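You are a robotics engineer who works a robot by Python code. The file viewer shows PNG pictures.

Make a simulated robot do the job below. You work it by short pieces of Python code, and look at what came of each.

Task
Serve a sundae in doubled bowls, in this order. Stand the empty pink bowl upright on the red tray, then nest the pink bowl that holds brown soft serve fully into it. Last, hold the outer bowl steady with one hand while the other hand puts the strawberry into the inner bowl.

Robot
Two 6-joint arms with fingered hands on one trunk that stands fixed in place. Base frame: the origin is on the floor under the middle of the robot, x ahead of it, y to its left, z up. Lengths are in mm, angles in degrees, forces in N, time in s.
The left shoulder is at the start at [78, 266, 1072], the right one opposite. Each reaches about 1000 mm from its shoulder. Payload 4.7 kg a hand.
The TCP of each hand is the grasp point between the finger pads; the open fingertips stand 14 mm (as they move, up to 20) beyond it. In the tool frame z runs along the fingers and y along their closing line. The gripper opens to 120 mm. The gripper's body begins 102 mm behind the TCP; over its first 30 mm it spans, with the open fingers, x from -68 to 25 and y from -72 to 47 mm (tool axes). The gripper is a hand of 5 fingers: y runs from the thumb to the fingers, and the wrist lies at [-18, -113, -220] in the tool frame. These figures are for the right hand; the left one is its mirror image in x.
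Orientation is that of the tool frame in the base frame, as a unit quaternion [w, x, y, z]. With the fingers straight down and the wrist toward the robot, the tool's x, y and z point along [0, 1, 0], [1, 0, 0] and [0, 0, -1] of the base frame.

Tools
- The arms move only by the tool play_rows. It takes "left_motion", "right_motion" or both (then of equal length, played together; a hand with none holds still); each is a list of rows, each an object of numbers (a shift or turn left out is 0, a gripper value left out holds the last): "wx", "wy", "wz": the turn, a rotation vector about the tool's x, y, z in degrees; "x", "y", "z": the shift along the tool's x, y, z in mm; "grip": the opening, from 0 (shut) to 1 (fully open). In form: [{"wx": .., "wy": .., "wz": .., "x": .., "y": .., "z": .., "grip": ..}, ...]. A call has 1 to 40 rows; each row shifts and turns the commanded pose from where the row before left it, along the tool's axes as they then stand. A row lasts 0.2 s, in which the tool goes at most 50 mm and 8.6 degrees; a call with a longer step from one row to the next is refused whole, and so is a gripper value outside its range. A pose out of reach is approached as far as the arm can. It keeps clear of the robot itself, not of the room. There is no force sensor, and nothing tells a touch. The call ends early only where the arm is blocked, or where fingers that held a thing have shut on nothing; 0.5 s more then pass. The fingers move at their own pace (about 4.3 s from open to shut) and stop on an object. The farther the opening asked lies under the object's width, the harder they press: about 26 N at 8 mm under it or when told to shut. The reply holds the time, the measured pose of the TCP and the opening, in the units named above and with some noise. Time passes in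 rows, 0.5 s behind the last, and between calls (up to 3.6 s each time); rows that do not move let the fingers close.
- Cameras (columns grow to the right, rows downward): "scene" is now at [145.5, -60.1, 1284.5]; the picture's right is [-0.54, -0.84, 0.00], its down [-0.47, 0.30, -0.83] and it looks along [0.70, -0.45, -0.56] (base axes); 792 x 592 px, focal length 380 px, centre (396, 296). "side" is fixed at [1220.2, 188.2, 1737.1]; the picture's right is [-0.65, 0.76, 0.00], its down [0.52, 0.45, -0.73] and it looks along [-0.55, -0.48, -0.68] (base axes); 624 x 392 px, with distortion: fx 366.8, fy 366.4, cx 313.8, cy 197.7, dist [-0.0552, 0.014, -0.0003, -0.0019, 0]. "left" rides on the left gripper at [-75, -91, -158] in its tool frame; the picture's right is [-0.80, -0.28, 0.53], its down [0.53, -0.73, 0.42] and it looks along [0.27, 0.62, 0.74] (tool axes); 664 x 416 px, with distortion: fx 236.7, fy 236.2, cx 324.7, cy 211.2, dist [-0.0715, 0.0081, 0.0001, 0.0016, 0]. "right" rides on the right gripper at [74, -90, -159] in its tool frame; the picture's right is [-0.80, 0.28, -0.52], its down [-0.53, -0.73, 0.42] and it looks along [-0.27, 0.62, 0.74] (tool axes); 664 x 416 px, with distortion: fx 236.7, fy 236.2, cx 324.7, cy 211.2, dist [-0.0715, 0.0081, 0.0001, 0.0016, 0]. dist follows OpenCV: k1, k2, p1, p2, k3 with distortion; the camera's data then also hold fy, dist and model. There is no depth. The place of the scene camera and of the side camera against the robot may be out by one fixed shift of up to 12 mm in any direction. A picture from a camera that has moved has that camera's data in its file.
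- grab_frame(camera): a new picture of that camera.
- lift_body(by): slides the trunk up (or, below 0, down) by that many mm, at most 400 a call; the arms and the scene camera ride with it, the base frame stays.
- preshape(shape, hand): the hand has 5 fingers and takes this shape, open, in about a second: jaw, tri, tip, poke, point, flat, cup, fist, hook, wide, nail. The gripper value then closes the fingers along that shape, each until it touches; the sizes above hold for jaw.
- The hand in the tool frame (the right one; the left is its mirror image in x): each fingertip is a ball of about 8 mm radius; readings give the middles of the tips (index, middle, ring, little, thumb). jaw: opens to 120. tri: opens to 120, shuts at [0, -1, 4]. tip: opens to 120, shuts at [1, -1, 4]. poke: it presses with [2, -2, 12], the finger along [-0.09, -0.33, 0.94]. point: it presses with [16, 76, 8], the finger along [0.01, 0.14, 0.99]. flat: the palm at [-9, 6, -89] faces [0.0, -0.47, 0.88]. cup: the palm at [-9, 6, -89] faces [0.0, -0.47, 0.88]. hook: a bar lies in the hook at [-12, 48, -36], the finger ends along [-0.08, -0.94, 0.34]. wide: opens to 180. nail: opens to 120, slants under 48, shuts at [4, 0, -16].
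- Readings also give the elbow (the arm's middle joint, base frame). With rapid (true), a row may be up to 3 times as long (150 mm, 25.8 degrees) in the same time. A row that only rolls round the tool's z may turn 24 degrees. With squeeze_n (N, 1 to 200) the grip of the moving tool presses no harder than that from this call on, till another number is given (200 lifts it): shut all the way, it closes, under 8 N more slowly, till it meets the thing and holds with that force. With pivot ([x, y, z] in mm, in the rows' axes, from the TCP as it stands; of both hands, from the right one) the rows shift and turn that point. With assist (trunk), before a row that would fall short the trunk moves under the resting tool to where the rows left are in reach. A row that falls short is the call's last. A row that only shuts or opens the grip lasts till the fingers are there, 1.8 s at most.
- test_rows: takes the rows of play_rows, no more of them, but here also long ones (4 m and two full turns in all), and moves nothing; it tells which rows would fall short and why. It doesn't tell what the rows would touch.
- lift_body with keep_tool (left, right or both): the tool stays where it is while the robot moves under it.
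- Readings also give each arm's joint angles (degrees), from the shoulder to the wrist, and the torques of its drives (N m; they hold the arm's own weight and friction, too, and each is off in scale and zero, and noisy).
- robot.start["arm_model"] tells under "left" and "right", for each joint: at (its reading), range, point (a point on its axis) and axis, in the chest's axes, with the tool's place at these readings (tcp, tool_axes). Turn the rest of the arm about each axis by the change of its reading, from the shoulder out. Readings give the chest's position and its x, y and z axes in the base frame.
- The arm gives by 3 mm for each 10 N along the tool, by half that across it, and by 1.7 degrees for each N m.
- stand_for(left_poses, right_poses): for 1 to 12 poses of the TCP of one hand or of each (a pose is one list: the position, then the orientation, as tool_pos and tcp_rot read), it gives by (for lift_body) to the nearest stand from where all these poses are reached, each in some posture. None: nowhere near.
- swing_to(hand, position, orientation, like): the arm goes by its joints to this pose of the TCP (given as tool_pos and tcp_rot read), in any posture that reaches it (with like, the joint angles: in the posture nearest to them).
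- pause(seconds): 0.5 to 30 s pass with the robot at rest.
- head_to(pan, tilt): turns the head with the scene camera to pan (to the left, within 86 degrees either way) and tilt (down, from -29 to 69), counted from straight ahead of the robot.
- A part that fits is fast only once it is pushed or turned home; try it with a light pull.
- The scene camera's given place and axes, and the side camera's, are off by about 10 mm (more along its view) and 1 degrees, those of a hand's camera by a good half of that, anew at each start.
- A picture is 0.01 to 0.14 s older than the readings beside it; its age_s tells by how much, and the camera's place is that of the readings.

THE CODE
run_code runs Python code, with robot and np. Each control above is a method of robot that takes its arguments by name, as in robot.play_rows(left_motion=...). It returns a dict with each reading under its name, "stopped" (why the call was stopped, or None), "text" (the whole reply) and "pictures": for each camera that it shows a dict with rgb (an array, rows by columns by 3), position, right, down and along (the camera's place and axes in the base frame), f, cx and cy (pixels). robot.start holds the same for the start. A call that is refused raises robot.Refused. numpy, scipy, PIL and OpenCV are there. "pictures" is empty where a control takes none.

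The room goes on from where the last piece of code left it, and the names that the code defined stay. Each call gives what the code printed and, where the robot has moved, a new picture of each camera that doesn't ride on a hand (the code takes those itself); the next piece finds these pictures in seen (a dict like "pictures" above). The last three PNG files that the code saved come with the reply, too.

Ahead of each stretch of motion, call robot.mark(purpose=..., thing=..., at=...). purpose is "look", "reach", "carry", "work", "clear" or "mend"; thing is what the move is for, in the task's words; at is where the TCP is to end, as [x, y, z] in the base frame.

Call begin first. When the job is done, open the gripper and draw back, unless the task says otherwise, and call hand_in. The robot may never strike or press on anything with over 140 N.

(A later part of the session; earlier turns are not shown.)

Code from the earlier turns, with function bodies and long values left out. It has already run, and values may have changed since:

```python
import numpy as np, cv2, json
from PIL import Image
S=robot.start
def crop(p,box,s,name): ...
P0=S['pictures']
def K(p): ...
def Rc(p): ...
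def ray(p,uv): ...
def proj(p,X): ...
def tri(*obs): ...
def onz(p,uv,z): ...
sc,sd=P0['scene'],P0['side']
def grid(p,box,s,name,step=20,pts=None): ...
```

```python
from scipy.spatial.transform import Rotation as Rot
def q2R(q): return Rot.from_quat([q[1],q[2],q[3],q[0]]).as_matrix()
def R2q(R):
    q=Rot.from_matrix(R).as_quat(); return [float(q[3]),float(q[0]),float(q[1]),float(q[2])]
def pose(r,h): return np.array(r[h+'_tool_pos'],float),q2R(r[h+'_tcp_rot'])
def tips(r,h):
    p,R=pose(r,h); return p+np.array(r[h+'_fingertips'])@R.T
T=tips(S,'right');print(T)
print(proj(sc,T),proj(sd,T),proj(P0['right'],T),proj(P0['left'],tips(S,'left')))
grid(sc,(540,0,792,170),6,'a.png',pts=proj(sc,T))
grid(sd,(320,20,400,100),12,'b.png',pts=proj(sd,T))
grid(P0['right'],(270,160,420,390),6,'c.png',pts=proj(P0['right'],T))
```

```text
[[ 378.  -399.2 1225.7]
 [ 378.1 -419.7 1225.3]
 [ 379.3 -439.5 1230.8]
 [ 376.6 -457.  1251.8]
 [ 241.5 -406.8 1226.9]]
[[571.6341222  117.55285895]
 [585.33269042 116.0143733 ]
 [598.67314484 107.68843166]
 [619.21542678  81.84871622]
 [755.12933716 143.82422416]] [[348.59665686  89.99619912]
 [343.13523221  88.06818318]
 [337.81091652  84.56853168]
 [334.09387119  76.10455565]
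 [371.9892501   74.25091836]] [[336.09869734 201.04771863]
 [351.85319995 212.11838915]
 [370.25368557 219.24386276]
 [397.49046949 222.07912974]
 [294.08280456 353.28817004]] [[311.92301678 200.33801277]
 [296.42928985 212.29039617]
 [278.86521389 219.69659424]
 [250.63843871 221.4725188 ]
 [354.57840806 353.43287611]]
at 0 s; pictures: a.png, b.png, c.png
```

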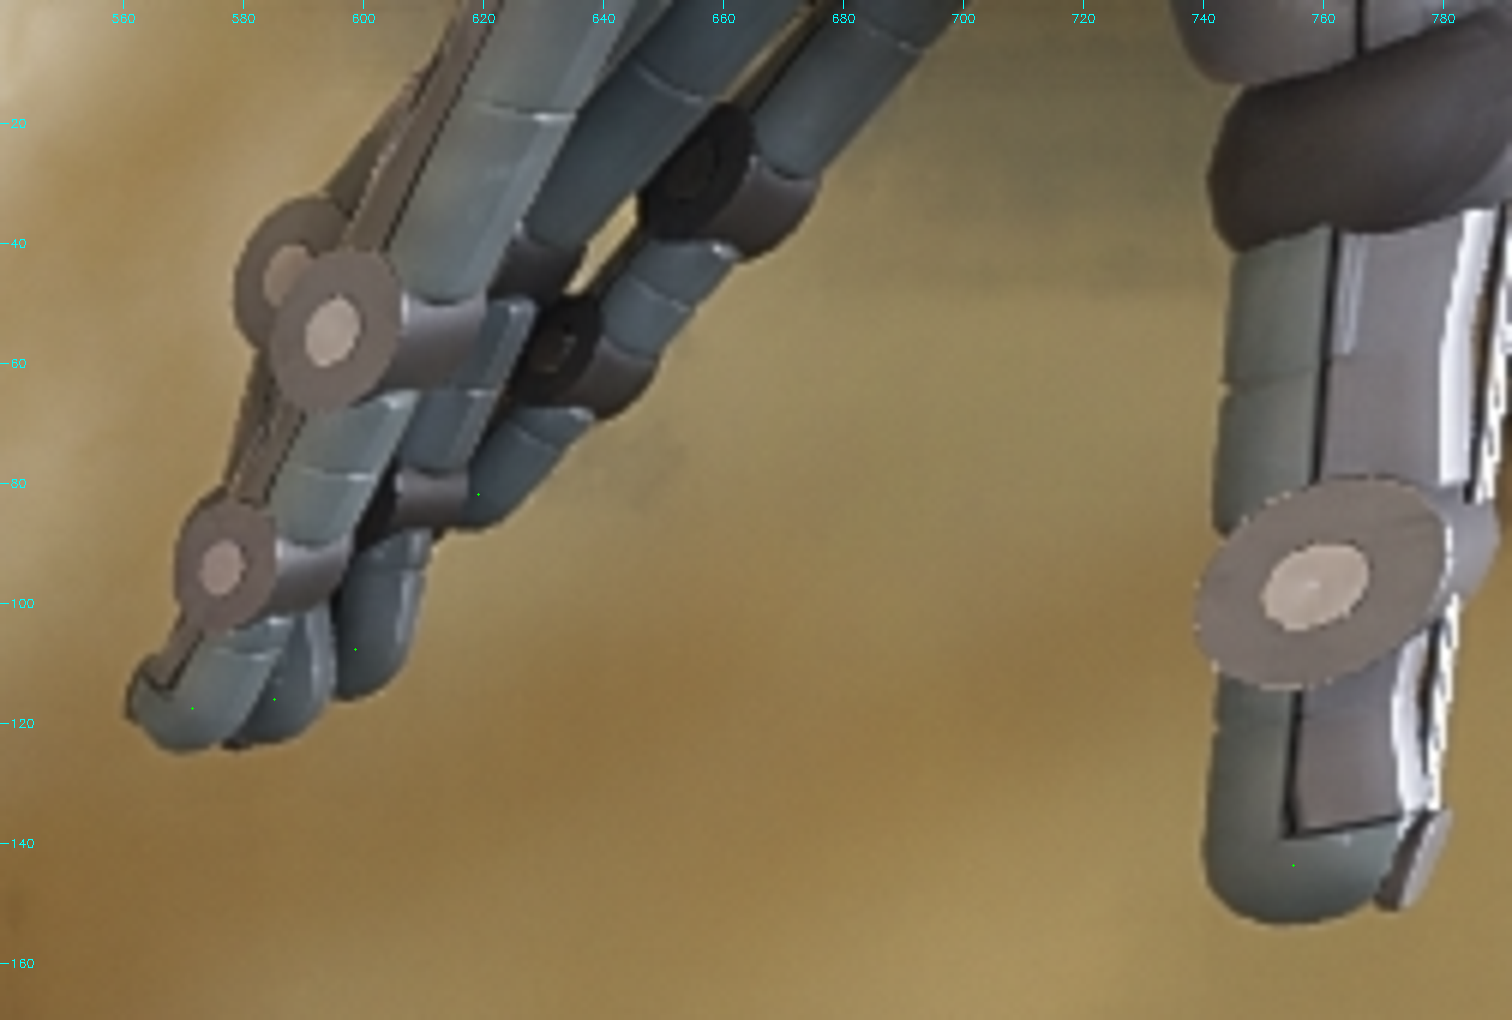

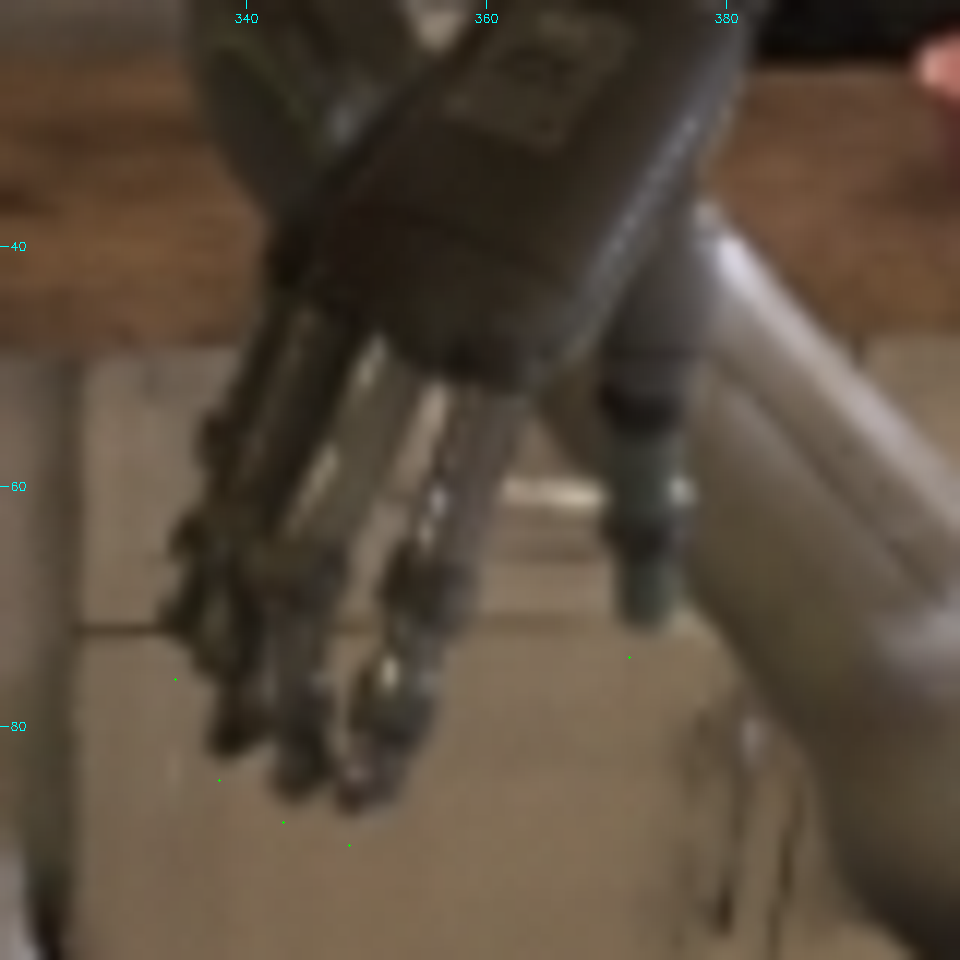

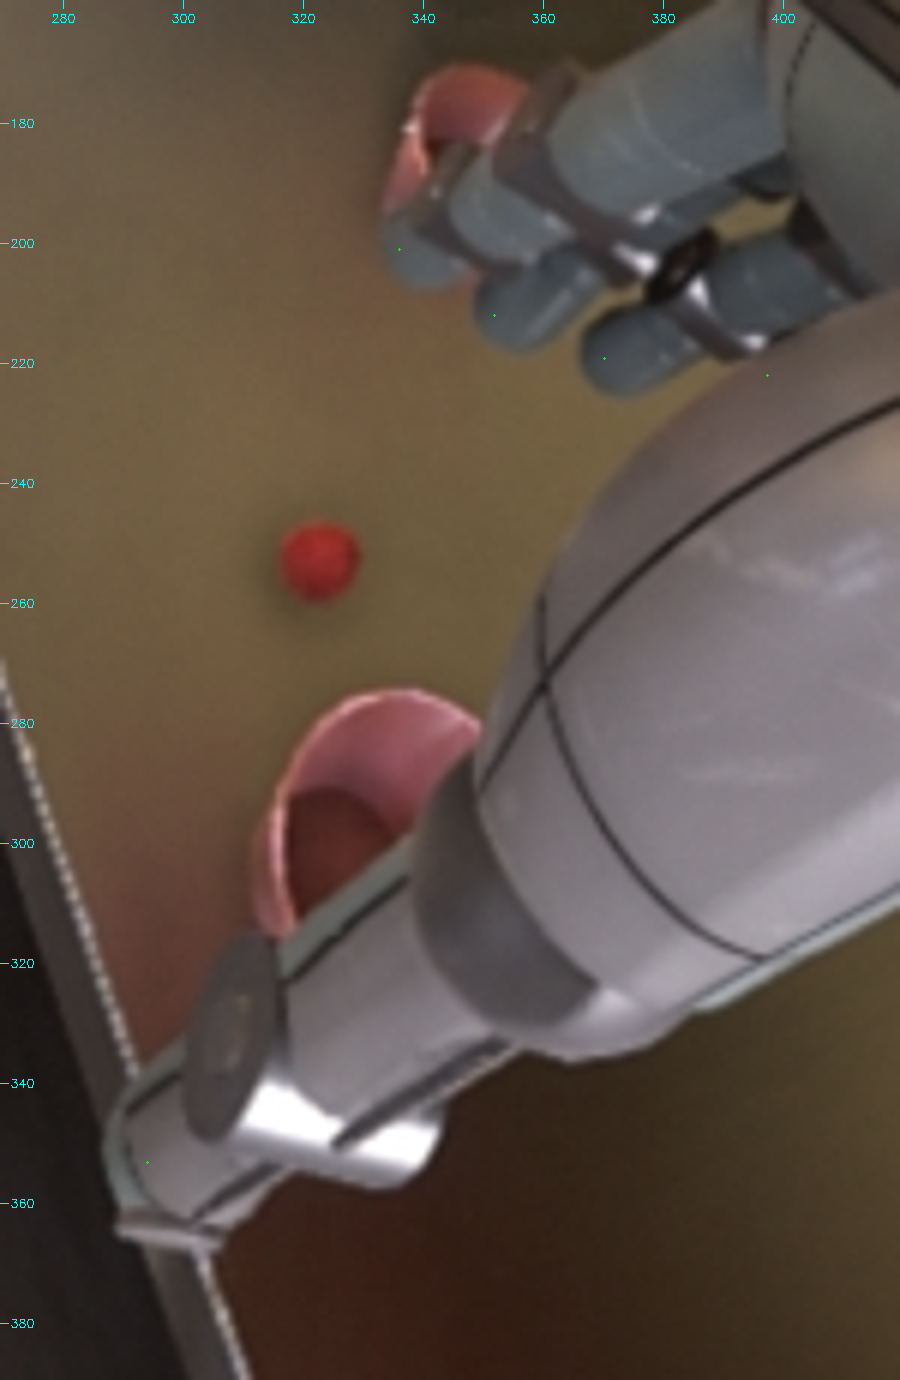

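```python
from scipy.optimize import least_squares
def px(pts,box,s): return np.array(pts,float)/s+np.array(box)-.5
def adj(p,d):
    q=dict(p);R=Rc(p);R2=Rot.from_rotvec(np.radians(d[3:6])).as_matrix()@R
    q['position']=np.asarray(p['position'])+R.T@d[:3];q['right'],q['down'],q['along']=R2;return q
A=lambda *a:px(a,(60,30),4);B=lambda *a:px(a,(170,0),4);C=lambda *a:px(a,(80,60),4)
feat={'knob1':dict(scene=A(1206,92),right=B(1073,240),side=C(180,383)),
'knob2':dict(scene=A(1016,92),right=B(996,136),side=C(112,521)),
'boxtop':dict(scene=A(1262,369),right=B(884,398),side=C(502,461)),
'boxbot':dict(scene=A(1276,792),right=B(692,600),side=C(568,706)),
'boxback':dict(scene=A(1358,305),right=B(1046,435)),
'sp1':dict(scene=A(1077,294),side=C(598,472),right=B(817,243)),
'sb1':dict(scene=A(1178,321),right=B(914,331),side=C(363,520)),
'sb2':dict(scene=A(989,313),side=C(320,660)),
'sp2':dict(scene=A(860,288),side=C(580,609)),
'straw':dict(scene=px((596,507),(400,190),5),right=B(613,1014),side=C(869,412)),
}
tipobs=dict(scene={0:(570.5,117.2),1:(585.3,115.3),2:(598.7,107.5),3:(619.2,80.5),4:(755.7,141.7)},
side={0:(350.2,84.5),1:(344.6,83.5),2:(339.5,79.7),4:(373.4,69.8)},
right={0:(340.3,200),1:(356,210.7),2:(373.8,218.2),4:(298.2,351.2)})
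rims={('F','scene'):px([(103,175),(130,143),(180,126),(240,121),(300,129),(355,150),(384,187),(365,212),(310,231),(250,235),(190,228),(135,208)],(400,190),5),
('E','scene'):px([(811,462),(830,424),(880,404),(950,398),(1030,409),(1110,433),(1180,474),(1223,535),(1205,580),(1150,600),(1090,604),(1010,593),(930,570),(860,532),(825,497)],(400,190),5),
('F','side'):px([(186,672),(215,608),(280,563),(345,552),(420,570),(475,640),(450,690),(390,730),(310,746),(240,733),(205,705)],(210,100),8),
('E','side'):px([(652,283),(690,230),(765,207),(850,228),(891,277),(860,322),(770,345),(690,332)],(210,100),8),
('E','right'):px([(478,723),(440,697),(400,689),(350,700),(310,735),(282,790),(271,850),(278,915)],(270,160),6),
('F','right'):px([(525,82),(475,62),(430,78),(412,120)],(270,160),6)}
bots={('F','scene'):px([(160,318),(190,333),(240,340),(285,337),(303,325)],(400,190),5),
('E','scene'):px([(850,645),(880,677),(930,704),(1000,716),(1050,708)],(400,190),5),
('F','side'):px([(280,795),(340,813),(400,800)],(210,100),8),
('E','side'):px([(720,400),(775,420),(825,408)],(210,100),8)}
edge=dict(scene=np.vstack([px([(10,1029),(600,1107),(1250,1197)],(60,30),4),px([(10,719),(620,797)],(400,190),5)]),
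 right=px([(123,190),(217,510),(262,657),(388,1050),(487,1350)],(170,0),4),side=px([(965,130),(1020,410),(1110,900),(1185,1300)],(80,60),4))
names=['scene','side','right'];fk=list(feat)
def circ_res(p,uv,c,r):
    t=np.linspace(0,2*np.pi,361);U=proj(p,np.c_[c[0]+r*np.cos(t),c[1]+r*np.sin(t),np.full_like(t,c[2])])
    out=[]
    for q in uv:
        i=np.argmin(np.linalg.norm((U[:-1]+U[1:])/2-q,axis=1));d=U[i+1]-U[i];d/=np.linalg.norm(d)
        e=q-U[i];out.append(d[0]*e[1]-d[1]*e[0])
    return np.array(out)
def res(x,vb=False):
    cams={n:adj(P0[n],x[6*i:6*i+6]) for i,n in enumerate(names)}
    r=[x[0:3]/8,x[3:6]/.7,x[6:9]/9,x[9:12]/.7,x[12:15]/4,x[15:18]/.45]
    E,F,zr,rr,zt,rb,ea,eo=x[18:20],x[20:22],x[22],x[23],x[24],x[25],x[26],x[27]
    X=x[28:].reshape(-1,3)
    for k,Xk in zip(fk,X):
        for n,uv in feat[k].items():
            r.append((proj(cams[n],Xk)[0]-uv)/.7)
            if vb:print(k,n,r[-1].round(1))
    for n,o in tipobs.items():
        for i,uv in o.items():
            r.append((proj(cams[n],T[i])[0]-uv)/1.2)
            if vb:print('tip',i,n,r[-1].round(1))
    for (b,n),uv in rims.items():
        r.append(circ_res(cams[n],uv,[*(E if b=='E' else F),zr],rr)/.6)
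        if vb:print('rim',b,n,r[-1].round(1))
    for (b,n),uv in bots.items():
        r.append(circ_res(cams[n],uv,[*(E if b=='E' else F),zt],rb)/.9)
        if vb:print('bot',b,n,r[-1].round(1))
    nn=np.array([np.cos(ea),np.sin(ea),0]);dd=np.array([-nn[1],nn[0],0]);p0=nn*eo+[0,0,zt]
    for n,uv in edge.items():
        N=np.cross(p0-cams[n]['position'],dd);N/=np.linalg.norm(N)
        r.append(np.array([ray(cams[n],q)@N*cams[n]['f'] for q in uv])/.9)
        if vb:print('edge',n,r[-1].round(1))
    return np.concatenate(r)
X0=[tri(*[(P0[n],uv) for n,uv in feat[k].items()])[0] for k in fk]
x0=np.r_[np.zeros(18),375,-573,683,-533,983,54,922,32,np.radians(-45),590,np.ravel(X0)]
sol=least_squares(res,x0,loss='soft_l1',x_scale=np.r_[np.ones(26),.01,np.ones(len(x0)-27)],diff_step=None)
x=sol.x;res(x,True)
sig=np.sqrt(np.diag(np.linalg.inv(sol.jac.T@sol.jac)))
np.set_printoptions(suppress=True,precision=2,linewidth=150)
print(x[:18].reshape(3,6));print(x[18:28],np.degrees(x[26]));print(sig[:28]);print(dict(zip(fk,x[28:].reshape(-1,3))))
CAL={n:x[6*i:6*i+6] for i,n in enumerate(names)};CAL['left']=np.zeros(6)
cs={n:adj(P0[n],CAL[n]) for n in CAL}
for a,b,c in [((347,1012),(166,216),(1114,1082)),((812,1035),(268,436),(1035,793)),((1003,768),(591,447),(598,856)),((660,758),(490,266),(610,1163))]:
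    print(tri((cs['scene'],A(*a)),(cs['right'],B(*b)),(cs['side'],C(*c))))
```

```text
knob1 scene [0.1 0.3]
knob1 right [ 1.1 -0.4]
knob1 side [0.2 0.4]
knob2 scene [0.2 0.3]
knob2 right [ 1.1 -0.6]
knob2 side [0.2 0.4]
boxtop scene [0.  0.8]
boxtop right [ 0.3 -0.6]
boxtop side [-0.1 -0.4]
boxbot scene [-0.6 -0. ]
boxbot right [-1.4  0.6]
boxbot side [-1.  -1.2]
boxback scene [-0.5 -0.6]
boxback right [-0.2  1.5]
sp1 scene [ 0.1 -0.2]
sp1 side [-0.2 -0.1]
sp1 right [-0.7  0.1]
sb1 scene [ 0.3 -0.4]
sb1 right [-0.4  0.1]
sb1 side [-0.   0.2]
sb2 scene [-0.  0.]
sb2 side [-0. -0.]
sp2 scene [-0.2  0.2]
sp2 side [-0.2 -0.3]
straw scene [ 0. -0.]
straw right [ 0.1 -0. ]
straw side [0.2 0.2]
tip 0 scene [ 0.4 -0.1]
tip 1 scene [-0.3  0.1]
tip 2 scene [-0.2 -0.5]
tip 3 scene [-0.1  0.2]
tip 4 scene [0.3 0.4]
tip 0 side [0.  0.3]
tip 1 side [ 0.1 -0.5]
tip 2 side [-0.1 -0.3]
tip 4 side [ 0.2 -0.4]
tip 0 right [-0.3 -0.1]
tip 1 right [-0.3  0.3]
tip 2 right [ 0.1 -0. ]
tip 4 right [ 0.4 -0.3]
rim F scene [ 0.2 -0.5  0.   0.4  0.1 -0.5 -0.2  0.1  0.2  0.2  0.  -0.4]
rim E scene [-0.3 -0.  -0.1  0.3  0.2  0.6 -0.  -0.9  0.2  0.   0.2 -0.2  0.3  0.3
 -0.2]
rim F side [ 0.2 -0.5  1.   1.2  0.4  0.3 -0.4 -0.1  0.3  0.5 -0.2]
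rim E side [-0.3 -0.5  0.5 -0.7 -0.8 -0.5 -0.2  0.6]
rim E right [-0.3  0.5  0.4  0.2 -0.5 -0.6  0.2  1.1]
rim F right [-0.2  0.4 -0.2 -0.1]
bot F scene [ 0.3 -0.3 -0.5  0.2 -0.3]
bot E scene [-0.2 -0.2  0.2  0.1  0.3]
bot F side [0.1 0.1 0.6]
bot E side [-0.7 -0.2  0. ]
edge scene [-0.3  0.2 -0.2 -0.8  0.3]
edge right [-0.2  0.1  0.3  0.5 -0.1]
edge side [-0.1 -0.4  0.2 -0. ]
[[ 4.8  -0.43  1.09 -0.12  0.59 -0.16]
 [-5.32  6.    1.97  0.45 -0.1   0.19]
 [-1.67  1.03 -0.78  0.03  0.53  0.08]]
[ 384.14 -574.39  692.96 -531.8   977.36   56.02  919.05   32.83   -0.78  583.18] -44.794302992409136
[2.96 1.66 1.76 0.19 0.34 0.19 6.42 4.2  7.37 0.17 0.31 0.29 1.25 1.34 1.4  0.27 0.28 0.25 1.55 2.39 2.96 2.77 1.96 0.44 2.48 1.56 0.01 2.24]
{'knob1': array([1016.91, -524.66, 1263.3 ]), 'knob2': array([1094.5 , -446.29, 1263.64]), 'boxtop': array([ 872.81, -472.74, 1147.77]), 'boxbot': array([ 873.39, -471.37,  919.26]), 'boxback': array([1022.73, -625.3 , 1151.9 ]), 'sp1': array([ 869.16, -374.84, 1190.44]), 'sb1': array([ 967.53, -474.88, 1160.59]), 'sb2': array([1045.33, -396.12, 1161.62]), 'sp2': array([ 945.41, -297.02, 1190.4 ]), 'straw': array([ 489.64, -524.47,  932.18])}
(array([856.2,   5.7, 934.5]), [1.9, 2.0, 0.3])
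(array([ 723.7, -158.6,  936. ]), [2.6, 1.4, 2.2])
(array([ 949.6, -336.2,  935.9]), [2.8, 4.0, 2.1])
(array([1077.9, -172.6,  937.4]), [1.3, 1.5, 2.2])
at 0 s; pictures: none, as the robot has not moved
```

```python
AM=S['arm_model']
CH=np.array(S['chest position'])
def fkin(h,q,ch=None):
    ch=CH if ch is None else ch
    m=AM[h];R=np.eye(3);t=np.zeros(3);pts=[];axs=[]
    for i in range(7):
        a=np.array(m['axis'][i]);p=np.array(m['point'][i])
        pts.append(R@p+t+ch);axs.append(R@a)
        if i==2:continue
        Ri=cv2.Rodrigues(a/np.linalg.norm(a)*np.radians(q[i]-m['at'][i]))[0]
        t=t+R@(p-Ri@p);R=R@Ri
    return R@np.array(m['tcp'])+t+ch,R@np.array(m['tool_axes']).T,np.array(pts),np.array(axs)
def ik(h,p,R,q0,ch=None,it=60):
    q=np.array(q0,float);rg=np.array(AM[h]['range'])
    for _ in range(it):
        P,Q,pts,axs=fkin(h,q,ch)
        e=np.r_[p-P,200*cv2.Rodrigues(R@Q.T)[0].ravel()]
        if np.linalg.norm(e)<.2:break
        J=np.vstack([np.cross(axs,P-pts).T,200*axs.T])
        dq=np.degrees(np.linalg.solve(J.T@J+25*np.eye(7),J.T@e))
        dq*=min(1,15/np.abs(dq).max());q=np.clip(q+dq,rg[:,0],rg[:,1])
    mg=np.minimum(q-rg[:,0],rg[:,1]-q);mg[2]=99
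    return q,float(np.linalg.norm(e)),float(mg.min())
R0=q2R([0,.70711,.70711,0])
def Rz(a):return Rot.from_euler('z',a,degrees=True).as_matrix()
def Rx(a):return Rot.from_euler('x',a,degrees=True).as_matrix()
def Ry(a):return Rot.from_euler('y',a,degrees=True).as_matrix()
def down(yaw):return Rz(yaw)@R0
qR=np.array(S['right_joint angles']);qL=np.array(S['left_joint angles'])
for dz in (0,100,200):
  print('trunk',dz)
  for nm,p in dict(E=(384,-574,972),F=(693,-532,972),S=(490,-524,938),T=(860,-132,975),Tup=(860,-132,1070)).items():
    for yaw in (-60,-30,0,30,60):
        q,e,m=ik('right',np.array(p,float),down(yaw),qR,CH+[0,0,dz])
        print(nm,yaw,q.round(0),round(e,1),round(m),fkin('right',q,CH+[0,0,dz])[2][3].round(0))
```

```text
trunk 0
E -60 [ 10. 111.   0. 138.  78. -96. 106.] 42.3 6 [ 101. -664. 1229.]
E -30 [ 20.  99.   0. 137.  78. -97.  72.] 89.2 7 [ 129. -684. 1155.]
E 0 [ 11. 111.   0. 131.  89. -65.  38.] 131.1 13 [ 101. -664. 1231.]
E 30 [  9. 104.   0. 116. 101. -63.  -1.] 116.1 28 [ 109. -680. 1181.]
E 60 [-11. 118.   0. 105. 138. -51. -57.] 98.5 26 [ 114. -645. 1268.]
F -60 [  54.   44.    0.   93.    9. -115.   50.] 67.9 0 [ 415. -509.  949.]
F -30 [  49.   53.    0.   96.   34. -112.   36.] 0.0 3 [ 370. -563.  957.]
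F 0 [ 46.  59.   0.  90.  56. -98.  13.] 0.0 17 [ 338. -596.  975.]
F 30 [ 49.  60.   0.  78.  73. -96. -19.] 0.1 19 [ 344. -596.  992.]
F 60 [  57.   57.    0.   60.   80. -108.  -53.] 0.0 7 [ 384. -568. 1017.]
S -60 [  33.   69.    0.  132.   54. -115.   90.] 109.9 0 [ 253. -648.  981.]
S -30 [ 15.  92.   0. 131.  66. -89.  73.] 0.0 13 [ 136. -690. 1101.]
S 0 [  7. 101.   0. 124.  81. -60.  39.] 23.8 20 [ 111. -686. 1153.]
S 30 [  2. 103.   0. 113. 104. -50.  -6.] 21.8 31 [ 104. -683. 1167.]
S 60 [ 13.  91.   0. 102. 119. -75. -44.] 0.0 40 [ 134. -691. 1088.]
T -60 [-46. 147.   0. 111. 164.   6.  68.] 502.7 0 [ 274. -530. 1333.]
T -30 [-47. 147.   0. 106. 145.   6. 102.] 555.0 0 [ 277. -531. 1330.]
T 0 [-48. 147.   0. 105. 137.  21.  72.] 512.8 0 [ 278. -532. 1327.]
T 30 [-50. 147.   0.  96. 105.  33.  70.] 478.9 0 [ 284. -534. 1319.]
T 60 [ -53.  147.    0.   84.  164.  -53. -108.] 682.2 0 [ 290. -537. 1310.]
Tup -60 [-39. 147.   0. 111. 164.   8.  34.] 473.0 0 [ 254. -523. 1356.]
Tup -30 [-41. 147.   0. 101.  50.   5. 172.] 497.1 0 [ 258. -524. 1352.]
Tup 0 [-42. 147.   0.  96.  88.  16. 117.] 482.3 0 [ 261. -525. 1349.]
Tup 30 [-44. 147.   0.  90. 164. -33. -86.] 630.0 0 [ 268. -527. 1341.]
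Tup 60 [-47. 147.   0.  80. 164. -58. -97.] 666.8 0 [ 276. -531. 1330.]
trunk 100
E -60 [-15. 114.   0. 141.  62. -77. 116.] 37.6 3 [ 108. -661. 1334.]
E -30 [-14. 111.   0. 140.  62. -65.  85.] 77.4 4 [ 104. -668. 1319.]
E 0 [ -2.  99.   0. 133.  78. -65.  37.] 120.5 11 [ 100. -689. 1238.]
E 30 [-14. 111.   0. 124.  97. -35.  -2.] 118.5 20 [ 103. -669. 1316.]
E 60 [-25. 114.   0. 108. 132. -36. -61.] 90.4 32 [ 113. -661. 1332.]
F -60 [  44.   41.    0.   95.    7. -115.   54.] 23.1 0 [ 380. -506.  979.]
F -30 [  39.   49.    0.   98.   30. -104.   37.] 0.0 11 [ 336. -559.  991.]
F 0 [ 36.  56.   0.  93.  52. -90.  12.] 0.0 25 [ 308. -593. 1014.]
F 30 [ 39.  57.   0.  81.  71. -88. -22.] 0.1 27 [ 317. -596. 1034.]
F 60 [  48.   54.    0.   63.   80. -101.  -57.] 0.0 14 [ 361. -570. 1057.]
S -60 [  20.   59.    0.  132.   36. -115.   83.] 77.5 0 [ 219. -625.  985.]
S -30 [  8.  77.   0. 132.  50. -92.  69.] 0.2 12 [ 134. -682. 1082.]
S 0 [ -6.  94.   0. 125.  65. -53.  43.] 0.1 19 [  89. -694. 1201.]
S 30 [ -6.  93.   0. 115.  96. -47.  -9.] 0.1 29 [  90. -694. 1194.]
S 60 [  7.  81.   0. 104. 109. -72. -46.] 0.0 40 [ 129. -687. 1112.]
T -60 [-54. 147.   0. 113. 164.  12.  89.] 554.0 0 [ 293. -538. 1405.]
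T -30 [-55. 147.   0. 115. 164.  28.  69.] 552.3 0 [ 294. -539. 1402.]
T 0 [-57. 147.   0. 115. 164.  37.  54.] 577.2 0 [ 298. -541. 1396.]
T 30 [-58. 147.   0. 103. 129.  39.  46.] 521.6 0 [ 300. -543. 1391.]
T 60 [ -59.  147.    0.   92.  164.  -36. -170.] 716.1 0 [ 303. -545. 1385.]
Tup -60 [-47. 147.   0. 111. 164.   6.  69.] 505.6 0 [ 275. -530. 1431.]
Tup -30 [-48. 147.   0. 107. 151.   7.  97.] 557.9 0 [ 278. -531. 1428.]
Tup 0 [-48. 147.   0. 105. 139.  22.  70.] 515.2 0 [ 279. -532. 1426.]
Tup 30 [-51. 147.   0.  96. 106.  33.  68.] 480.4 0 [ 285. -534. 1418.]
Tup 60 [ -53.  147.    0.   84.  164.  -52. -109.] 683.4 0 [ 291. -537. 1409.]
trunk 200
E -60 [-13.  83.   0. 139.  41. -97. 104.] 0.0 5 [  59. -692. 1216.]
E -30 [-33. 104.   0. 136.  39. -51.  93.] 54.9 8 [  73. -684. 1367.]
E 0 [-46. 118.   0. 128.  76.  -7.  34.] 128.4 16 [ 132. -657. 1431.]
E 30 [-41. 111.   0. 116. 104. -10. -19.] 49.2 25 [  98. -673. 1402.]
E 60 [-34. 106.   0. 106. 145. -40. -85.] 7.8 19 [  79. -682. 1376.]
F -60 [  36.   36.    0.   93.    3. -110.   56.] 0.0 5 [ 345. -490. 1021.]
F -30 [ 31.  44.   0.  96.  24. -95.  36.] 0.0 20 [ 304. -541. 1032.]
F 0 [ 29.  50.   0.  91.  47. -81.   9.] 0.0 34 [ 282. -576. 1057.]
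F 30 [ 32.  52.   0.  79.  68. -81. -27.] 0.0 34 [ 297. -582. 1080.]
F 60 [ 41.  50.   0.  61.  77. -94. -63.] 0.0 21 [ 346. -560. 1106.]
S -60 [-64. 147.   0. 126.  26. -39. 172.] 117.2 0 [ 309. -550. 1469.]
S -30 [  1.  61.   0. 129.  34. -91.  60.] 0.0 15 [ 111. -640. 1065.]
S 0 [ -5.  72.   0. 123.  53. -63.  33.] 0.0 21 [  78. -675. 1140.]
S 30 [ -4.  75.   0. 112.  81. -56. -12.] 0.0 32 [  84. -679. 1156.]
S 60 [  4.  69.   0. 101.  99. -74. -51.] 0.0 41 [ 125. -666. 1124.]
T -60 [-62. 147.   0. 118. 164.  28.  94.] 591.2 0 [ 307. -548. 1475.]
T -30 [-64. 147.   0. 121. 164.  49.  69.] 589.3 0 [ 310. -550. 1468.]
T 0 [-66. 147.   0. 120. 164.  57.  47.] 608.5 0 [ 313. -553. 1459.]
T 30 [-66. 147.   0. 110. 148.  51.  32.] 587.2 0 [ 313. -553. 1459.]
T 60 [-66. 147.   0.  93. 108.  50.  34.] 543.1 0 [ 313. -553. 1459.]
Tup -60 [-55. 147.   0. 113. 164.  12.  90.] 556.4 0 [ 294. -539. 1504.]
Tup -30 [-55. 147.   0. 116. 164.  29.  69.] 553.6 0 [ 295. -540. 1501.]
Tup 0 [-57. 147.   0. 115. 164.  38.  54.] 578.0 0 [ 299. -542. 1494.]
Tup 30 [-58. 147.   0. 103. 130.  39.  45.] 524.4 0 [ 301. -543. 1490.]
Tup 60 [ -54.  147.    0.  100.  164.  -17. -172.] 673.9 0 [ 293. -538. 1505.]
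at 0 s; pictures: none, as the robot has not moved
```

```python
def ik(h,p,R,q0,ch=None,it=80):
    q=np.array(q0,float);rg=np.array(AM[h]['range']);p=np.asarray(p,float)
    for _ in range(it):
        P,Q,pts,axs=fkin(h,q,ch)
        e=np.r_[p-P,200*cv2.Rodrigues(R@Q.T)[0].ravel()];n=np.linalg.norm(e)
        if n<.2:break
        J=np.vstack([np.cross(axs,P-pts).T,200*axs.T])
        dq=np.degrees(np.linalg.solve(J.T@J+(10+.3*n*n)*np.eye(7),J.T@e))
        dq*=min(1,20/np.abs(dq).max());q2=np.clip(q+dq,rg[:,0],rg[:,1])
        if np.abs(q2-q).max()<.003:break
        q=q2
    mg=np.minimum(q-rg[:,0],rg[:,1]-q);mg[2]=99
    return q,float(n),float(mg.min())
qs=np.array([30,50,0,90,50,-80,0.])
for dz in (0,150,250,330):
  print('trunk',dz)
  for nm,p in dict(E=(384,-574,972),Eup=(384,-574,1050),F=(693,-532,972),S=(490,-524,938),T=(860,-132,975),Tup=(860,-132,1070)).items():
    for yaw in (-60,-30,0,30,60,90):
        q,e,m=ik('right',np.array(p,float),down(yaw),qs,CH+[0,0,dz])
        if e<1:print(nm,yaw,q.round(0),round(m),fkin('right',q,CH+[0,0,dz])[2][3].round(0))
```

```text
trunk 0
F -30 [  49.   53.    0.   96.   34. -112.   36.] 3 [ 370. -563.  957.]
F 0 [ 46.  59.   0.  90.  56. -98.  13.] 17 [ 338. -596.  975.]
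F 30 [ 49.  60.   0.  78.  73. -96. -19.] 19 [ 345. -596.  992.]
F 60 [  57.   57.    0.   60.   80. -108.  -53.] 7 [ 384. -568. 1017.]
S -30 [ 15.  92.   0. 131.  66. -89.  73.] 13 [ 136. -690. 1101.]
S 60 [ 13.  91.   0. 102. 119. -75. -44.] 40 [ 134. -691. 1088.]
S 90 [  29.   76.    0.   93.  117. -105.  -63.] 10 [ 217. -668. 1010.]
T -60 [  87.    3.    0.   37.  -21. -109.   68.] 6 [ 507. -156. 1069.]
T -30 [  77.    5.    0.   58.  -12. -105.   40.] 10 [ 507. -193. 1005.]
T 0 [ 74.  10.   0.  65.   8. -99.  16.] 16 [ 508. -236.  988.]
T 30 [ 75.  15.   0.  59.  30. -94. -10.] 21 [ 512. -271. 1005.]
T 60 [ 82.  18.   0.  38.  48. -93. -43.] 22 [ 520. -275. 1066.]
Tup -60 [ 101.    6.    0.   19.  -17. -105.   68.] 10 [ 496. -144. 1180.]
Tup -30 [  88.    8.    0.   51.   -8. -108.   39.] 7 [ 515. -192. 1088.]
Tup 0 [  84.   13.    0.   58.   11. -103.   16.] 12 [ 519. -234. 1069.]
Tup 30 [ 85.  18.   0.  51.  32. -97. -10.] 18 [ 521. -265. 1087.]
Tup 60 [ 95.  20.   0.  22.  48. -93. -47.] 20 [ 514. -259. 1171.]
trunk 150
E -60 [-22. 109.   0. 140.  50. -78. 121.] 4 [  96. -675. 1347.]
E 90 [-11.  95.   0. 100. 131. -77. -91.] 33 [  80. -694. 1255.]
F -60 [  39.   39.    0.   94.    5. -115.   55.] 0 [ 363. -499.  999.]
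F -30 [ 34.  47.   0.  97.  27. -99.  37.] 16 [ 320. -551. 1011.]
F 0 [ 32.  53.   0.  92.  49. -86.  11.] 29 [ 294. -586. 1035.]
F 30 [ 35.  55.   0.  80.  70. -85. -24.] 30 [ 306. -590. 1056.]
F 60 [ 44.  52.   0.  63.  79. -98. -60.] 17 [ 352. -567. 1080.]
F 90 [  56.   48.    0.   40.   72. -115.  -95.] 0 [ 414. -523. 1127.]
S -30 [  4.  69.   0. 131.  42. -92.  65.] 13 [ 125. -665. 1071.]
S 0 [ -5.  82.   0. 125.  59. -60.  38.] 19 [  85. -691. 1161.]
S 30 [ -5.  83.   0. 114.  88. -52.  -9.] 30 [  87. -692. 1169.]
S 60 [  6.  75.   0. 103. 104. -73. -48.] 41 [ 127. -679. 1117.]
S 90 [ 17.  66.   0.  93. 105. -99. -73.] 16 [ 192. -651. 1071.]
T -60 [  74.   -1.    0.   40.  -25. -100.   72.] 15 [ 490. -156. 1120.]
T -30 [ 64.   1.   0.  60. -17. -95.  42.] 20 [ 473. -190. 1056.]
T 0 [ 61.   5.   0.  67.   3. -88.  15.] 27 [ 471. -232. 1039.]
T 30 [ 62.  11.   0.  61.  26. -85. -14.] 30 [ 481. -269. 1057.]
T 60 [ 70.  14.   0.  41.  45. -85. -48.] 30 [ 503. -277. 1117.]
Tup -60 [  81.    1.    0.   40.  -23. -107.   69.] 8 [ 503. -157. 1176.]
Tup -30 [  72.    3.    0.   60.  -14. -102.   40.] 13 [ 496. -193. 1114.]
Tup 0 [ 69.   8.   0.  67.   6. -96.  16.] 19 [ 496. -236. 1097.]
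Tup 30 [ 70.  13.   0.  61.  28. -91. -11.] 24 [ 502. -271. 1115.]
Tup 60 [ 77.  17.   0.  41.  47. -91. -44.] 24 [ 515. -278. 1173.]
trunk 250
E -60 [ -13.   70.    0.  136.   30. -100.   94.] 8 [  41. -668. 1172.]
E -30 [-30.  90.   0. 134.  30. -60.  86.] 10 [  23. -693. 1323.]
E 60 [-23.  89.   0. 105. 122. -50. -72.] 39 [  39. -694. 1314.]
E 90 [ -7.  77.   0.  97. 114. -83. -89.] 32 [  76. -685. 1226.]
Eup -60 [-14.  93.   0. 140.  46. -91. 110.] 4 [  70. -695. 1338.]
Eup 90 [-10.  90.   0. 100. 127. -79. -90.] 36 [  78. -695. 1322.]
F -60 [  32.   34.    0.   90.    1. -104.   57.] 11 [ 329. -478. 1047.]
F -30 [ 27.  41.   0.  93.  20. -89.  35.] 26 [ 290. -527. 1056.]
F 0 [ 26.  47.   0.  88.  44. -77.   7.] 38 [ 272. -563. 1081.]
F 30 [ 30.  49.   0.  76.  66. -77. -31.] 38 [ 290. -570. 1106.]
F 60 [ 39.  47.   0.  58.  76. -91. -67.] 24 [ 341. -550. 1136.]
F 90 [  53.   44.    0.   32.   67. -107. -105.] 8 [ 414. -507. 1193.]
S -60 [   7.   42.    0.  125.   10. -113.   69.] 2 [ 150. -550. 1009.]
S -30 [ -1.  54.   0. 125.  27. -88.  54.] 19 [  95. -611. 1068.]
S 0 [ -6.  64.   0. 119.  48. -64.  27.] 25 [  69. -651. 1131.]
S 30 [ -5.  67.   0. 109.  76. -58. -16.] 35 [  79. -660. 1151.]
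S 60 [  4.  63.   0.  98.  94. -74. -54.] 41 [ 123. -648. 1133.]
S 90 [ 14.  57.   0.  88.  95. -98. -81.] 17 [ 184. -622. 1108.]
T -60 [ 70.  -3.   0.  31. -27. -89.  79.] 20 [ 479. -152. 1191.]
T -30 [ 58.  -2.   0.  55. -20. -84.  45.] 21 [ 450. -187. 1114.]
T 0 [ 54.   3.   0.  62.  -0. -78.  14.] 26 [ 444. -228. 1095.]
T 30 [ 56.   8.   0.  56.  24. -74. -18.] 31 [ 459. -263. 1115.]
T 60 [ 66.  12.   0.  33.  45. -75. -55.] 31 [ 493. -269. 1186.]
Tup -60 [  74.   -2.    0.   40.  -25. -100.   73.] 15 [ 489. -156. 1217.]
Tup -30 [ 64.   0.   0.  60. -17. -94.  42.] 21 [ 472. -190. 1153.]
Tup 0 [ 60.   5.   0.  66.   3. -88.  15.] 27 [ 469. -232. 1136.]
Tup 30 [ 62.  11.   0.  61.  26. -84. -14.] 31 [ 479. -268. 1154.]
Tup 60 [ 69.  14.   0.  41.  45. -84. -48.] 31 [ 502. -277. 1215.]
trunk 330
E -60 [-14.  54.   0. 130.  16. -97.  82.] 14 [  12. -611. 1152.]
E -30 [-24.  66.   0. 127.  25. -66.  66.] 17 [ -24. -653. 1240.]
E 0 [-30.  75.   0. 120.  45. -38.  34.] 24 [ -25. -675. 1308.]
E 30 [-27.  77.   0. 110.  89. -36. -30.] 34 [  -8. -680. 1314.]
E 60 [-17.  73.   0.  99. 106. -59. -69.] 45 [  26. -674. 1275.]
E 90 [ -5.  66.   0.  92. 103. -87. -92.] 28 [  77. -658. 1227.]
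Eup -60 [ -13.   69.    0.  136.   30. -100.   94.] 8 [  40. -666. 1249.]
Eup -30 [-30.  89.   0. 133.  30. -60.  86.] 11 [  20. -693. 1397.]
Eup 30 [-48. 110.   0. 114. 162.  -8. -82.] 2 [  90. -676. 1524.]
Eup 60 [-23.  89.   0. 105. 122. -50. -71.] 39 [  38. -694. 1391.]
Eup 90 [ -7.  77.   0.  97. 114. -83. -89.] 32 [  76. -684. 1304.]
F -60 [ 28.  30.   0.  84.  -3. -94.  58.] 21 [ 308. -458. 1095.]
F -30 [ 24.  36.   0.  88.  16. -80.  34.] 35 [ 271. -503. 1102.]
F 0 [ 23.  42.   0.  83.  40. -69.   2.] 46 [ 259. -538. 1125.]
F 30 [ 27.  44.   0.  70.  64. -71. -38.] 44 [ 283. -548. 1153.]
F 60 [ 37.  43.   0.  50.  73. -86. -76.] 29 [ 343. -530. 1190.]
S -60 [   2.   34.    0.  117.    1. -102.   65.] 13 [ 117. -505. 1048.]
S -30 [ -4.  43.   0. 118.  18. -81.  47.] 26 [  72. -561. 1090.]
S 0 [ -7.  52.   0. 112.  42. -61.  18.] 32 [  56. -605. 1138.]
S 30 [ -5.  56.   0. 103.  70. -58. -25.] 41 [  74. -621. 1161.]
S 60 [  3.  55.   0.  91.  87. -74. -62.] 41 [ 122. -615. 1157.]
S 90 [ 12.  51.   0.  81.  87. -97. -89.] 18 [ 184. -592. 1145.]
T -30 [ 56.  -3.   0.  46. -22. -74.  49.] 20 [ 439. -185. 1178.]
T 0 [ 51.   2.   0.  54.  -2. -67.  15.] 25 [ 430. -224. 1155.]
T 30 [ 54.   7.   0.  47.  24. -64. -22.] 30 [ 448. -256. 1177.]
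Tup -60 [ 70.  -3.   0.  33. -27. -91.  77.] 20 [ 480. -153. 1272.]
Tup -30 [ 59.  -1.   0.  56. -19. -86.  44.] 22 [ 453. -188. 1199.]
Tup 0 [ 55.   3.   0.  63.   0. -79.  15.] 26 [ 448. -228. 1180.]
Tup 30 [ 57.   9.   0.  57.  24. -76. -17.] 32 [ 462. -264. 1200.]
Tup 60 [ 66.  12.   0.  35.  45. -77. -54.] 33 [ 493. -271. 1268.]
at 0 s; pictures: none, as the robot has not moved
```

```python
def sideL(az,pitch,roll=0):
    d=np.array([np.cos(np.radians(az)),np.sin(np.radians(az)),0]);y=np.array([-d[1],d[0],0])
    z=d*np.cos(np.radians(pitch))-np.array([0,0,1])*np.sin(np.radians(pitch))
    return np.c_[np.cross(y,z),y,z]@Rz(roll)
qsl=np.array([60,0,0,50,60,-20,0.])
for dz in (150,250,280):
  print('trunk',dz)
  for pitch in (30,45,60):
    for az in (-30,-50,-70,-90,-110):
        q,e,m=ik('left',(855,-128,958),sideL(az,pitch),qsl,CH+[0,0,dz])
        print(pitch,az,q.round(0),round(e),round(m),fkin('left',q,CH+[0,0,dz])[2][[3,5]].round(0).ravel())
print('cab',tri((cs['right'],(598,189)),(cs['side'],(108,29))),tri((cs['right'],(600,204)),(cs['side'],(219,26))))
for dz in (220,250,280):
  for yaw in (60,70,80,90):
    for z in (972,1020,1060):
        q,e,m=ik('right',(384,-574,z),down(yaw),qs,CH+[0,0,dz]);print(dz,yaw,z,q.round(0),round(e))
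```

```text
trunk 150
30 -30 [ 51. -23.   0.  60. 124.  57. -63.] 47 0 [ 361.   54.  975.  642.  -97. 1047.]
30 -50 [ 46. -21.   0.  69. -27. -49.  87.] 0 2 [ 354.   77.  951.  640.  -48. 1053.]
30 -70 [ 48. -12.   0.  67.   8. -47.  60.] 0 11 [ 388.  131.  954.  680.   21. 1053.]
30 -90 [ 56.  -4.   0.  53.  42. -49.  31.] 0 19 [ 435.  173.  996.  742.   72. 1053.]
30 -110 [ 74.   1.   0.  14.  77. -54. -10.] 8 12 [ 494.  172. 1121.  807.   98. 1054.]
45 -30 [ 61. -23.   0.  52. 133.  72. -71.] 10 0 [ 390.   39. 1025.  657. -136. 1101.]
45 -50 [ 54. -20.   0.  64. -28. -64.  83.] 0 3 [ 386.   70.  991.  660.  -72. 1101.]
45 -70 [ 55. -13.   0.  65.  -2. -60.  59.] 0 10 [ 409.  115.  988.  691.   -9. 1101.]
45 -90 [ 60.  -6.   0.  54.  26. -58.  35.] 0 17 [ 445.  154. 1020.  742.   40. 1101.]
45 -110 [ 74.  -0.   0.  22.  57. -56.  -1.] 0 20 [ 493.  162. 1123.  806.   69. 1101.]
60 -30 [ 96. -19.   0.   2. -28. -64. 121.] 69 0 [ 432.   -1. 1234.  697. -188. 1181.]
60 -50 [ 65. -18.   0.  52. -27. -74.  80.] 0 5 [ 420.   61. 1048.  687. -105. 1140.]
60 -70 [ 63. -14.   0.  56.  -9. -69.  58.] 0 9 [ 431.   95. 1034.  706.  -49. 1140.]
60 -90 [ 65.  -8.   0.  51.  13. -65.  35.] 0 15 [ 454.  128. 1052.  742.   -2. 1140.]
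60 -110 [ 74.  -3.   0.  31.  37. -61.   7.] 0 20 [ 486.  144. 1116.  791.   29. 1140.]
trunk 250
30 -30 [ 49. -23.   0.  46. 114.  48. -47.] 32 0 [ 353.   58. 1064.  637. -106. 1048.]
30 -50 [ 43. -20.   0.  58. 146.  35. -85.] 0 3 [ 341.   86. 1034.  640.  -48. 1053.]
30 -70 [ 45. -12.   0.  55.  11. -33.  54.] 0 11 [ 373.  134. 1037.  680.   21. 1053.]
30 -90 [ 55.  -5.   0.  37.  55. -38.  13.] 0 18 [ 431.  170. 1091.  742.   72. 1053.]
30 -110 [ 61.  -1.   0.  26.  71. -48.  -8.] 29 22 [ 461.  183. 1134.  771.  101. 1066.]
45 -30 [ 58. -23.   0.  40. 127.  61. -60.] 8 0 [ 383.   44. 1110.  656. -137. 1100.]
45 -50 [ 50. -20.   0.  54. -32. -51.  88.] 0 3 [ 369.   76. 1067.  660.  -72. 1101.]
45 -70 [ 50. -14.   0.  55.  -3. -47.  58.] 0 9 [ 391.  118. 1064.  691.   -9. 1101.]
45 -90 [ 57.  -7.   0.  42.  30. -45.  26.] 0 16 [ 434.  152. 1102.  742.   40. 1101.]
45 -110 [ 67.  -2.   0.  22.  56. -48.  -5.] 20 20 [ 474.  166. 1169.  783.   76. 1107.]
60 -30 [ 84. -20.   0.   2. 143.  59. -54.] 4 0 [ 433.   13. 1263.  689. -164. 1160.]
60 -50 [ 61. -19.   0.  42. -32. -62.  86.] 0 4 [ 407.   64. 1124.  687. -105. 1140.]
60 -70 [ 58. -15.   0.  47. -12. -56.  59.] 0 8 [ 414.   97. 1107.  706.  -49. 1140.]
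60 -90 [ 61.  -9.   0.  41.  13. -52.  31.] 0 14 [ 441.  127. 1128.  742.   -2. 1140.]
60 -110 [ 70.  -5.   0.  21.  38. -49.   0.] 9 18 [ 476.  141. 1191.  782.   34. 1143.]
trunk 280
30 -30 [ 49. -23.   0.  39. 110.  46. -39.] 21 0 [ 357.   56. 1099.  633. -113. 1050.]
30 -50 [ 43. -19.   0.  53. 143.  31. -80.] 0 4 [ 342.   89. 1063.  640.  -48. 1053.]
30 -70 [ 45. -12.   0.  50.  13. -28.  52.] 0 11 [ 374.  136. 1067.  680.   21. 1053.]
30 -90 [ 57.  -5.   0.  28.  64. -33.   2.] 0 18 [ 438.  166. 1133.  742.   72. 1053.]
30 -110 [ 60.  -2.   0.  25.  71. -45. -11.] 37 21 [ 454.  181. 1153.  761.  101. 1071.]
45 -30 [ 80. -22.   0.   2. 123.  48. -29.] 75 0 [ 423.   11. 1263.  669. -168. 1139.]
45 -50 [ 49. -20.   0.  50. -34. -47.  92.] 0 3 [ 369.   78. 1095.  660.  -72. 1101.]
45 -70 [ 50. -13.   0.  50.  -3. -42.  58.] 0 10 [ 389.  119. 1092.  691.   -9. 1101.]
45 -90 [ 57.  -7.   0.  36.  33. -40.  22.] 0 16 [ 435.  151. 1135.  742.   40. 1101.]
45 -110 [ 63.  -3.   0.  25.  54. -46.  -5.] 26 20 [ 463.  167. 1175.  771.   76. 1110.]
60 -30 [ 68. -21.   0.  25. 137.  68. -64.] 15 2 [ 414.   39. 1193.  680. -146. 1144.]
60 -50 [ 61. -19.   0.  37. -33. -58.  90.] 0 4 [ 407.   64. 1154.  687. -105. 1140.]
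60 -70 [ 57. -15.   0.  43. -13. -52.  60.] 0 8 [ 412.   97. 1134.  706.  -49. 1140.]
60 -90 [ 61.  -9.   0.  35.  13. -47.  30.] 0 14 [ 441.  126. 1158.  742.   -2. 1140.]
60 -110 [ 76.  -5.   0.   5.  47. -40.  -9.] 21 3 [ 484.  129. 1256.  777.   36. 1144.]
cab (array([ 785.2, -986.2, 1366.1]), [0.3, 0.3]) (array([ 558.1, -756.7, 1365. ]), [1.0, 1.0])
220 60 972 [-30.  99.   0. 106. 136. -44. -79.] 0
220 60 1020 [-39. 115.   0. 105. 158. -38. -93.] 23
220 60 1060 [-34. 116.   0. 103. 154. -44. -85.] 39
220 70 972 [-20.  92.   0. 103. 127. -58. -80.] 0
220 70 1020 [ -40.  116.    0.  103.  163.  -45. -106.] 8
220 70 1060 [-20. 103.   0. 102. 137. -59. -80.] 28
220 80 972 [-13.  86.   0. 101. 122. -70. -84.] 0
220 80 1020 [-19.  98.   0. 102. 135. -65. -89.] 0
220 80 1060 [ -35.  118.    0.  100.  160.  -55. -108.] 12
220 90 972 [ -7.  82.   0.  98. 118. -82. -88.] 0
220 90 1020 [-10.  90.   0. 100. 127. -79. -90.] 0
220 90 1060 [-14. 100.   0. 100. 136. -75. -94.] 0
250 60 972 [-23.  89.   0. 105. 122. -50. -72.] 0
250 60 1020 [-36. 108.   0. 106. 150. -38. -90.] 6
250 60 1060 [-39. 116.   0. 104. 161. -39. -95.] 26
250 70 972 [-17.  85.   0. 102. 120. -62. -77.] 0
250 70 1020 [-24.  97.   0. 104. 134. -55. -84.] 0
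250 70 1060 [ -40.  118.    0.  102.  164.  -45. -105.] 15
250 80 972 [-12.  81.   0.  99. 117. -73. -83.] 0
250 80 1020 [-15.  90.   0. 101. 126. -69. -85.] 0
250 80 1060 [-22. 102.   0. 102. 139. -63. -92.] 0
250 90 972 [ -7.  77.   0.  97. 114. -83. -89.] 0
250 90 1020 [ -8.  85.   0.  99. 121. -81. -89.] 0
250 90 1060 [-10.  92.   0. 100. 129. -78. -90.] 0
280 60 972 [-20.  82.   0. 103. 115. -54. -69.] 0
280 60 1020 [-26.  94.   0. 105. 129. -47. -75.] 0
280 60 1060 [-40. 113.   0. 104. 161. -39. -98.] 39
280 70 972 [-15.  79.   0. 100. 114. -65. -77.] 0
280 70 1020 [-19.  89.   0. 103. 124. -60. -79.] 0
280 70 1060 [-27. 101.   0. 104. 139. -52. -87.] 0
280 80 972 [-10.  76.   0.  98. 112. -75. -83.] 0
280 80 1020 [-13.  84.   0. 100. 120. -72. -83.] 0
280 80 1060 [-16.  93.   0. 101. 129. -68. -86.] 0
280 90 972 [ -6.  73.   0.  95. 110. -85. -90.] 0
280 90 1020 [ -7.  80.   0.  98. 117. -82. -89.] 0
280 90 1060 [ -8.  87.   0.  99. 123. -80. -89.] 0
at 0 s; pictures: none, as the robot has not moved
```

```python
E=np.array([384.1,-574.4]);F=np.array([693.,-531.8])
RE=down(82)
pE=np.r_[E,1040]+RE@np.array([6,0,0])
robot.mark(purpose='reach',thing='empty pink bowl',at=[float(pE[0]),float(pE[1]),971.])
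r=robot.lift_body(by=250);print(r['text'])
CH=np.array(r['chest position'])
q1,e,m=ik('right',pE,RE,qs);print(q1,e,m)
q0=np.array(r['right_joint angles'])
for s in np.linspace(0,1,11):
    P,Q,pts,_=fkin('right',q0+(q1-q0)*s);print(P.round(0),Q[:,2].round(2),pts[3].round(0))
```

```text
clock: 3.8
left_tool_pos: [442.3, 404.5, 1402.8]
left_tcp_rot: [-0.001, 0.707, 0.707, 0.0]
left_width: 119.6
left_shape: jaw
left_fingertips: [[-7.5, 67.4, 3.6], [13.5, 67.4, 5.1], [33.2, 68.8, 0.8], [50.8, 66.9, -21.5], [-0.1, -68.8, 3.1]]
left_joint angles: [22.3, 135.7, 0.0, 123.8, 119.0, -54.2, 37.0]
left_joint torques: [6.06, 16.19, -0.14, -7.65, -0.67, 0.89, -0.03]
left_elbow: [31.4, 566.4, 1624.7]
right_tool_pos: [310.4, -405.7, 1479.3]
right_tcp_rot: [0.0, 0.707, 0.707, 0.0]
right_width: 119.5
right_shape: jaw
right_fingertips: [[7.5, 67.8, 4.6], [-13.0, 67.9, 5.0], [-32.8, 69.1, -0.5], [-50.3, 66.4, -21.5], [-0.1, -68.7, 3.4]]
right_joint angles: [62.0, 118.1, 0.0, 124.8, 123.6, -95.3, 47.5]
right_joint torques: [1.93, 6.54, 0.16, -6.57, -0.97, 0.98, 0.01]
right_elbow: [34.8, -645.9, 1516.7]
trunk travel left (down, up): [-797.0, 143.0]
chest position: [1.3, -0.2, 1319.5]
chest axes: [[1.0, 0.0, -0.001], [0.0, 1.0, 0.0001], [0.001, -0.0001, 1.0]]
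head pan, tilt: [-32.6, 33.9]
[-17.94  95.93   0.   101.71 132.33 -66.85 -89.55] 0.06367387527070191 31.67078977291149
[ 308. -406. 1481.] [ 0. -0. -1.] [  33. -644. 1519.]
[ 331. -415. 1455.] [-0.09 -0.05 -0.99] [  54. -648. 1515.]
[ 354. -425. 1424.] [-0.15 -0.09 -0.98] [  73. -653. 1506.]
[ 376. -438. 1389.] [-0.19 -0.12 -0.98] [  89. -659. 1493.]
[ 394. -453. 1349.] [-0.2  -0.13 -0.97] [ 101. -665. 1477.]
[ 408. -469. 1304.] [-0.19 -0.12 -0.97] [ 108. -671. 1458.]
[ 418. -487. 1255.] [-0.17 -0.1  -0.98] [ 111. -677. 1438.]
[ 420. -507. 1203.] [-0.14 -0.08 -0.99] [ 108. -682. 1417.]
[ 415. -527. 1149.] [-0.1  -0.05 -0.99] [  99. -687. 1396.]
[ 401. -550. 1094.] [-0.05 -0.02 -1.  ] [  86. -691. 1377.]
[ 378. -574. 1040.] [ 0.  0. -1.] [  68. -693. 1360.]
at 4 s; pictures: scene, side
```

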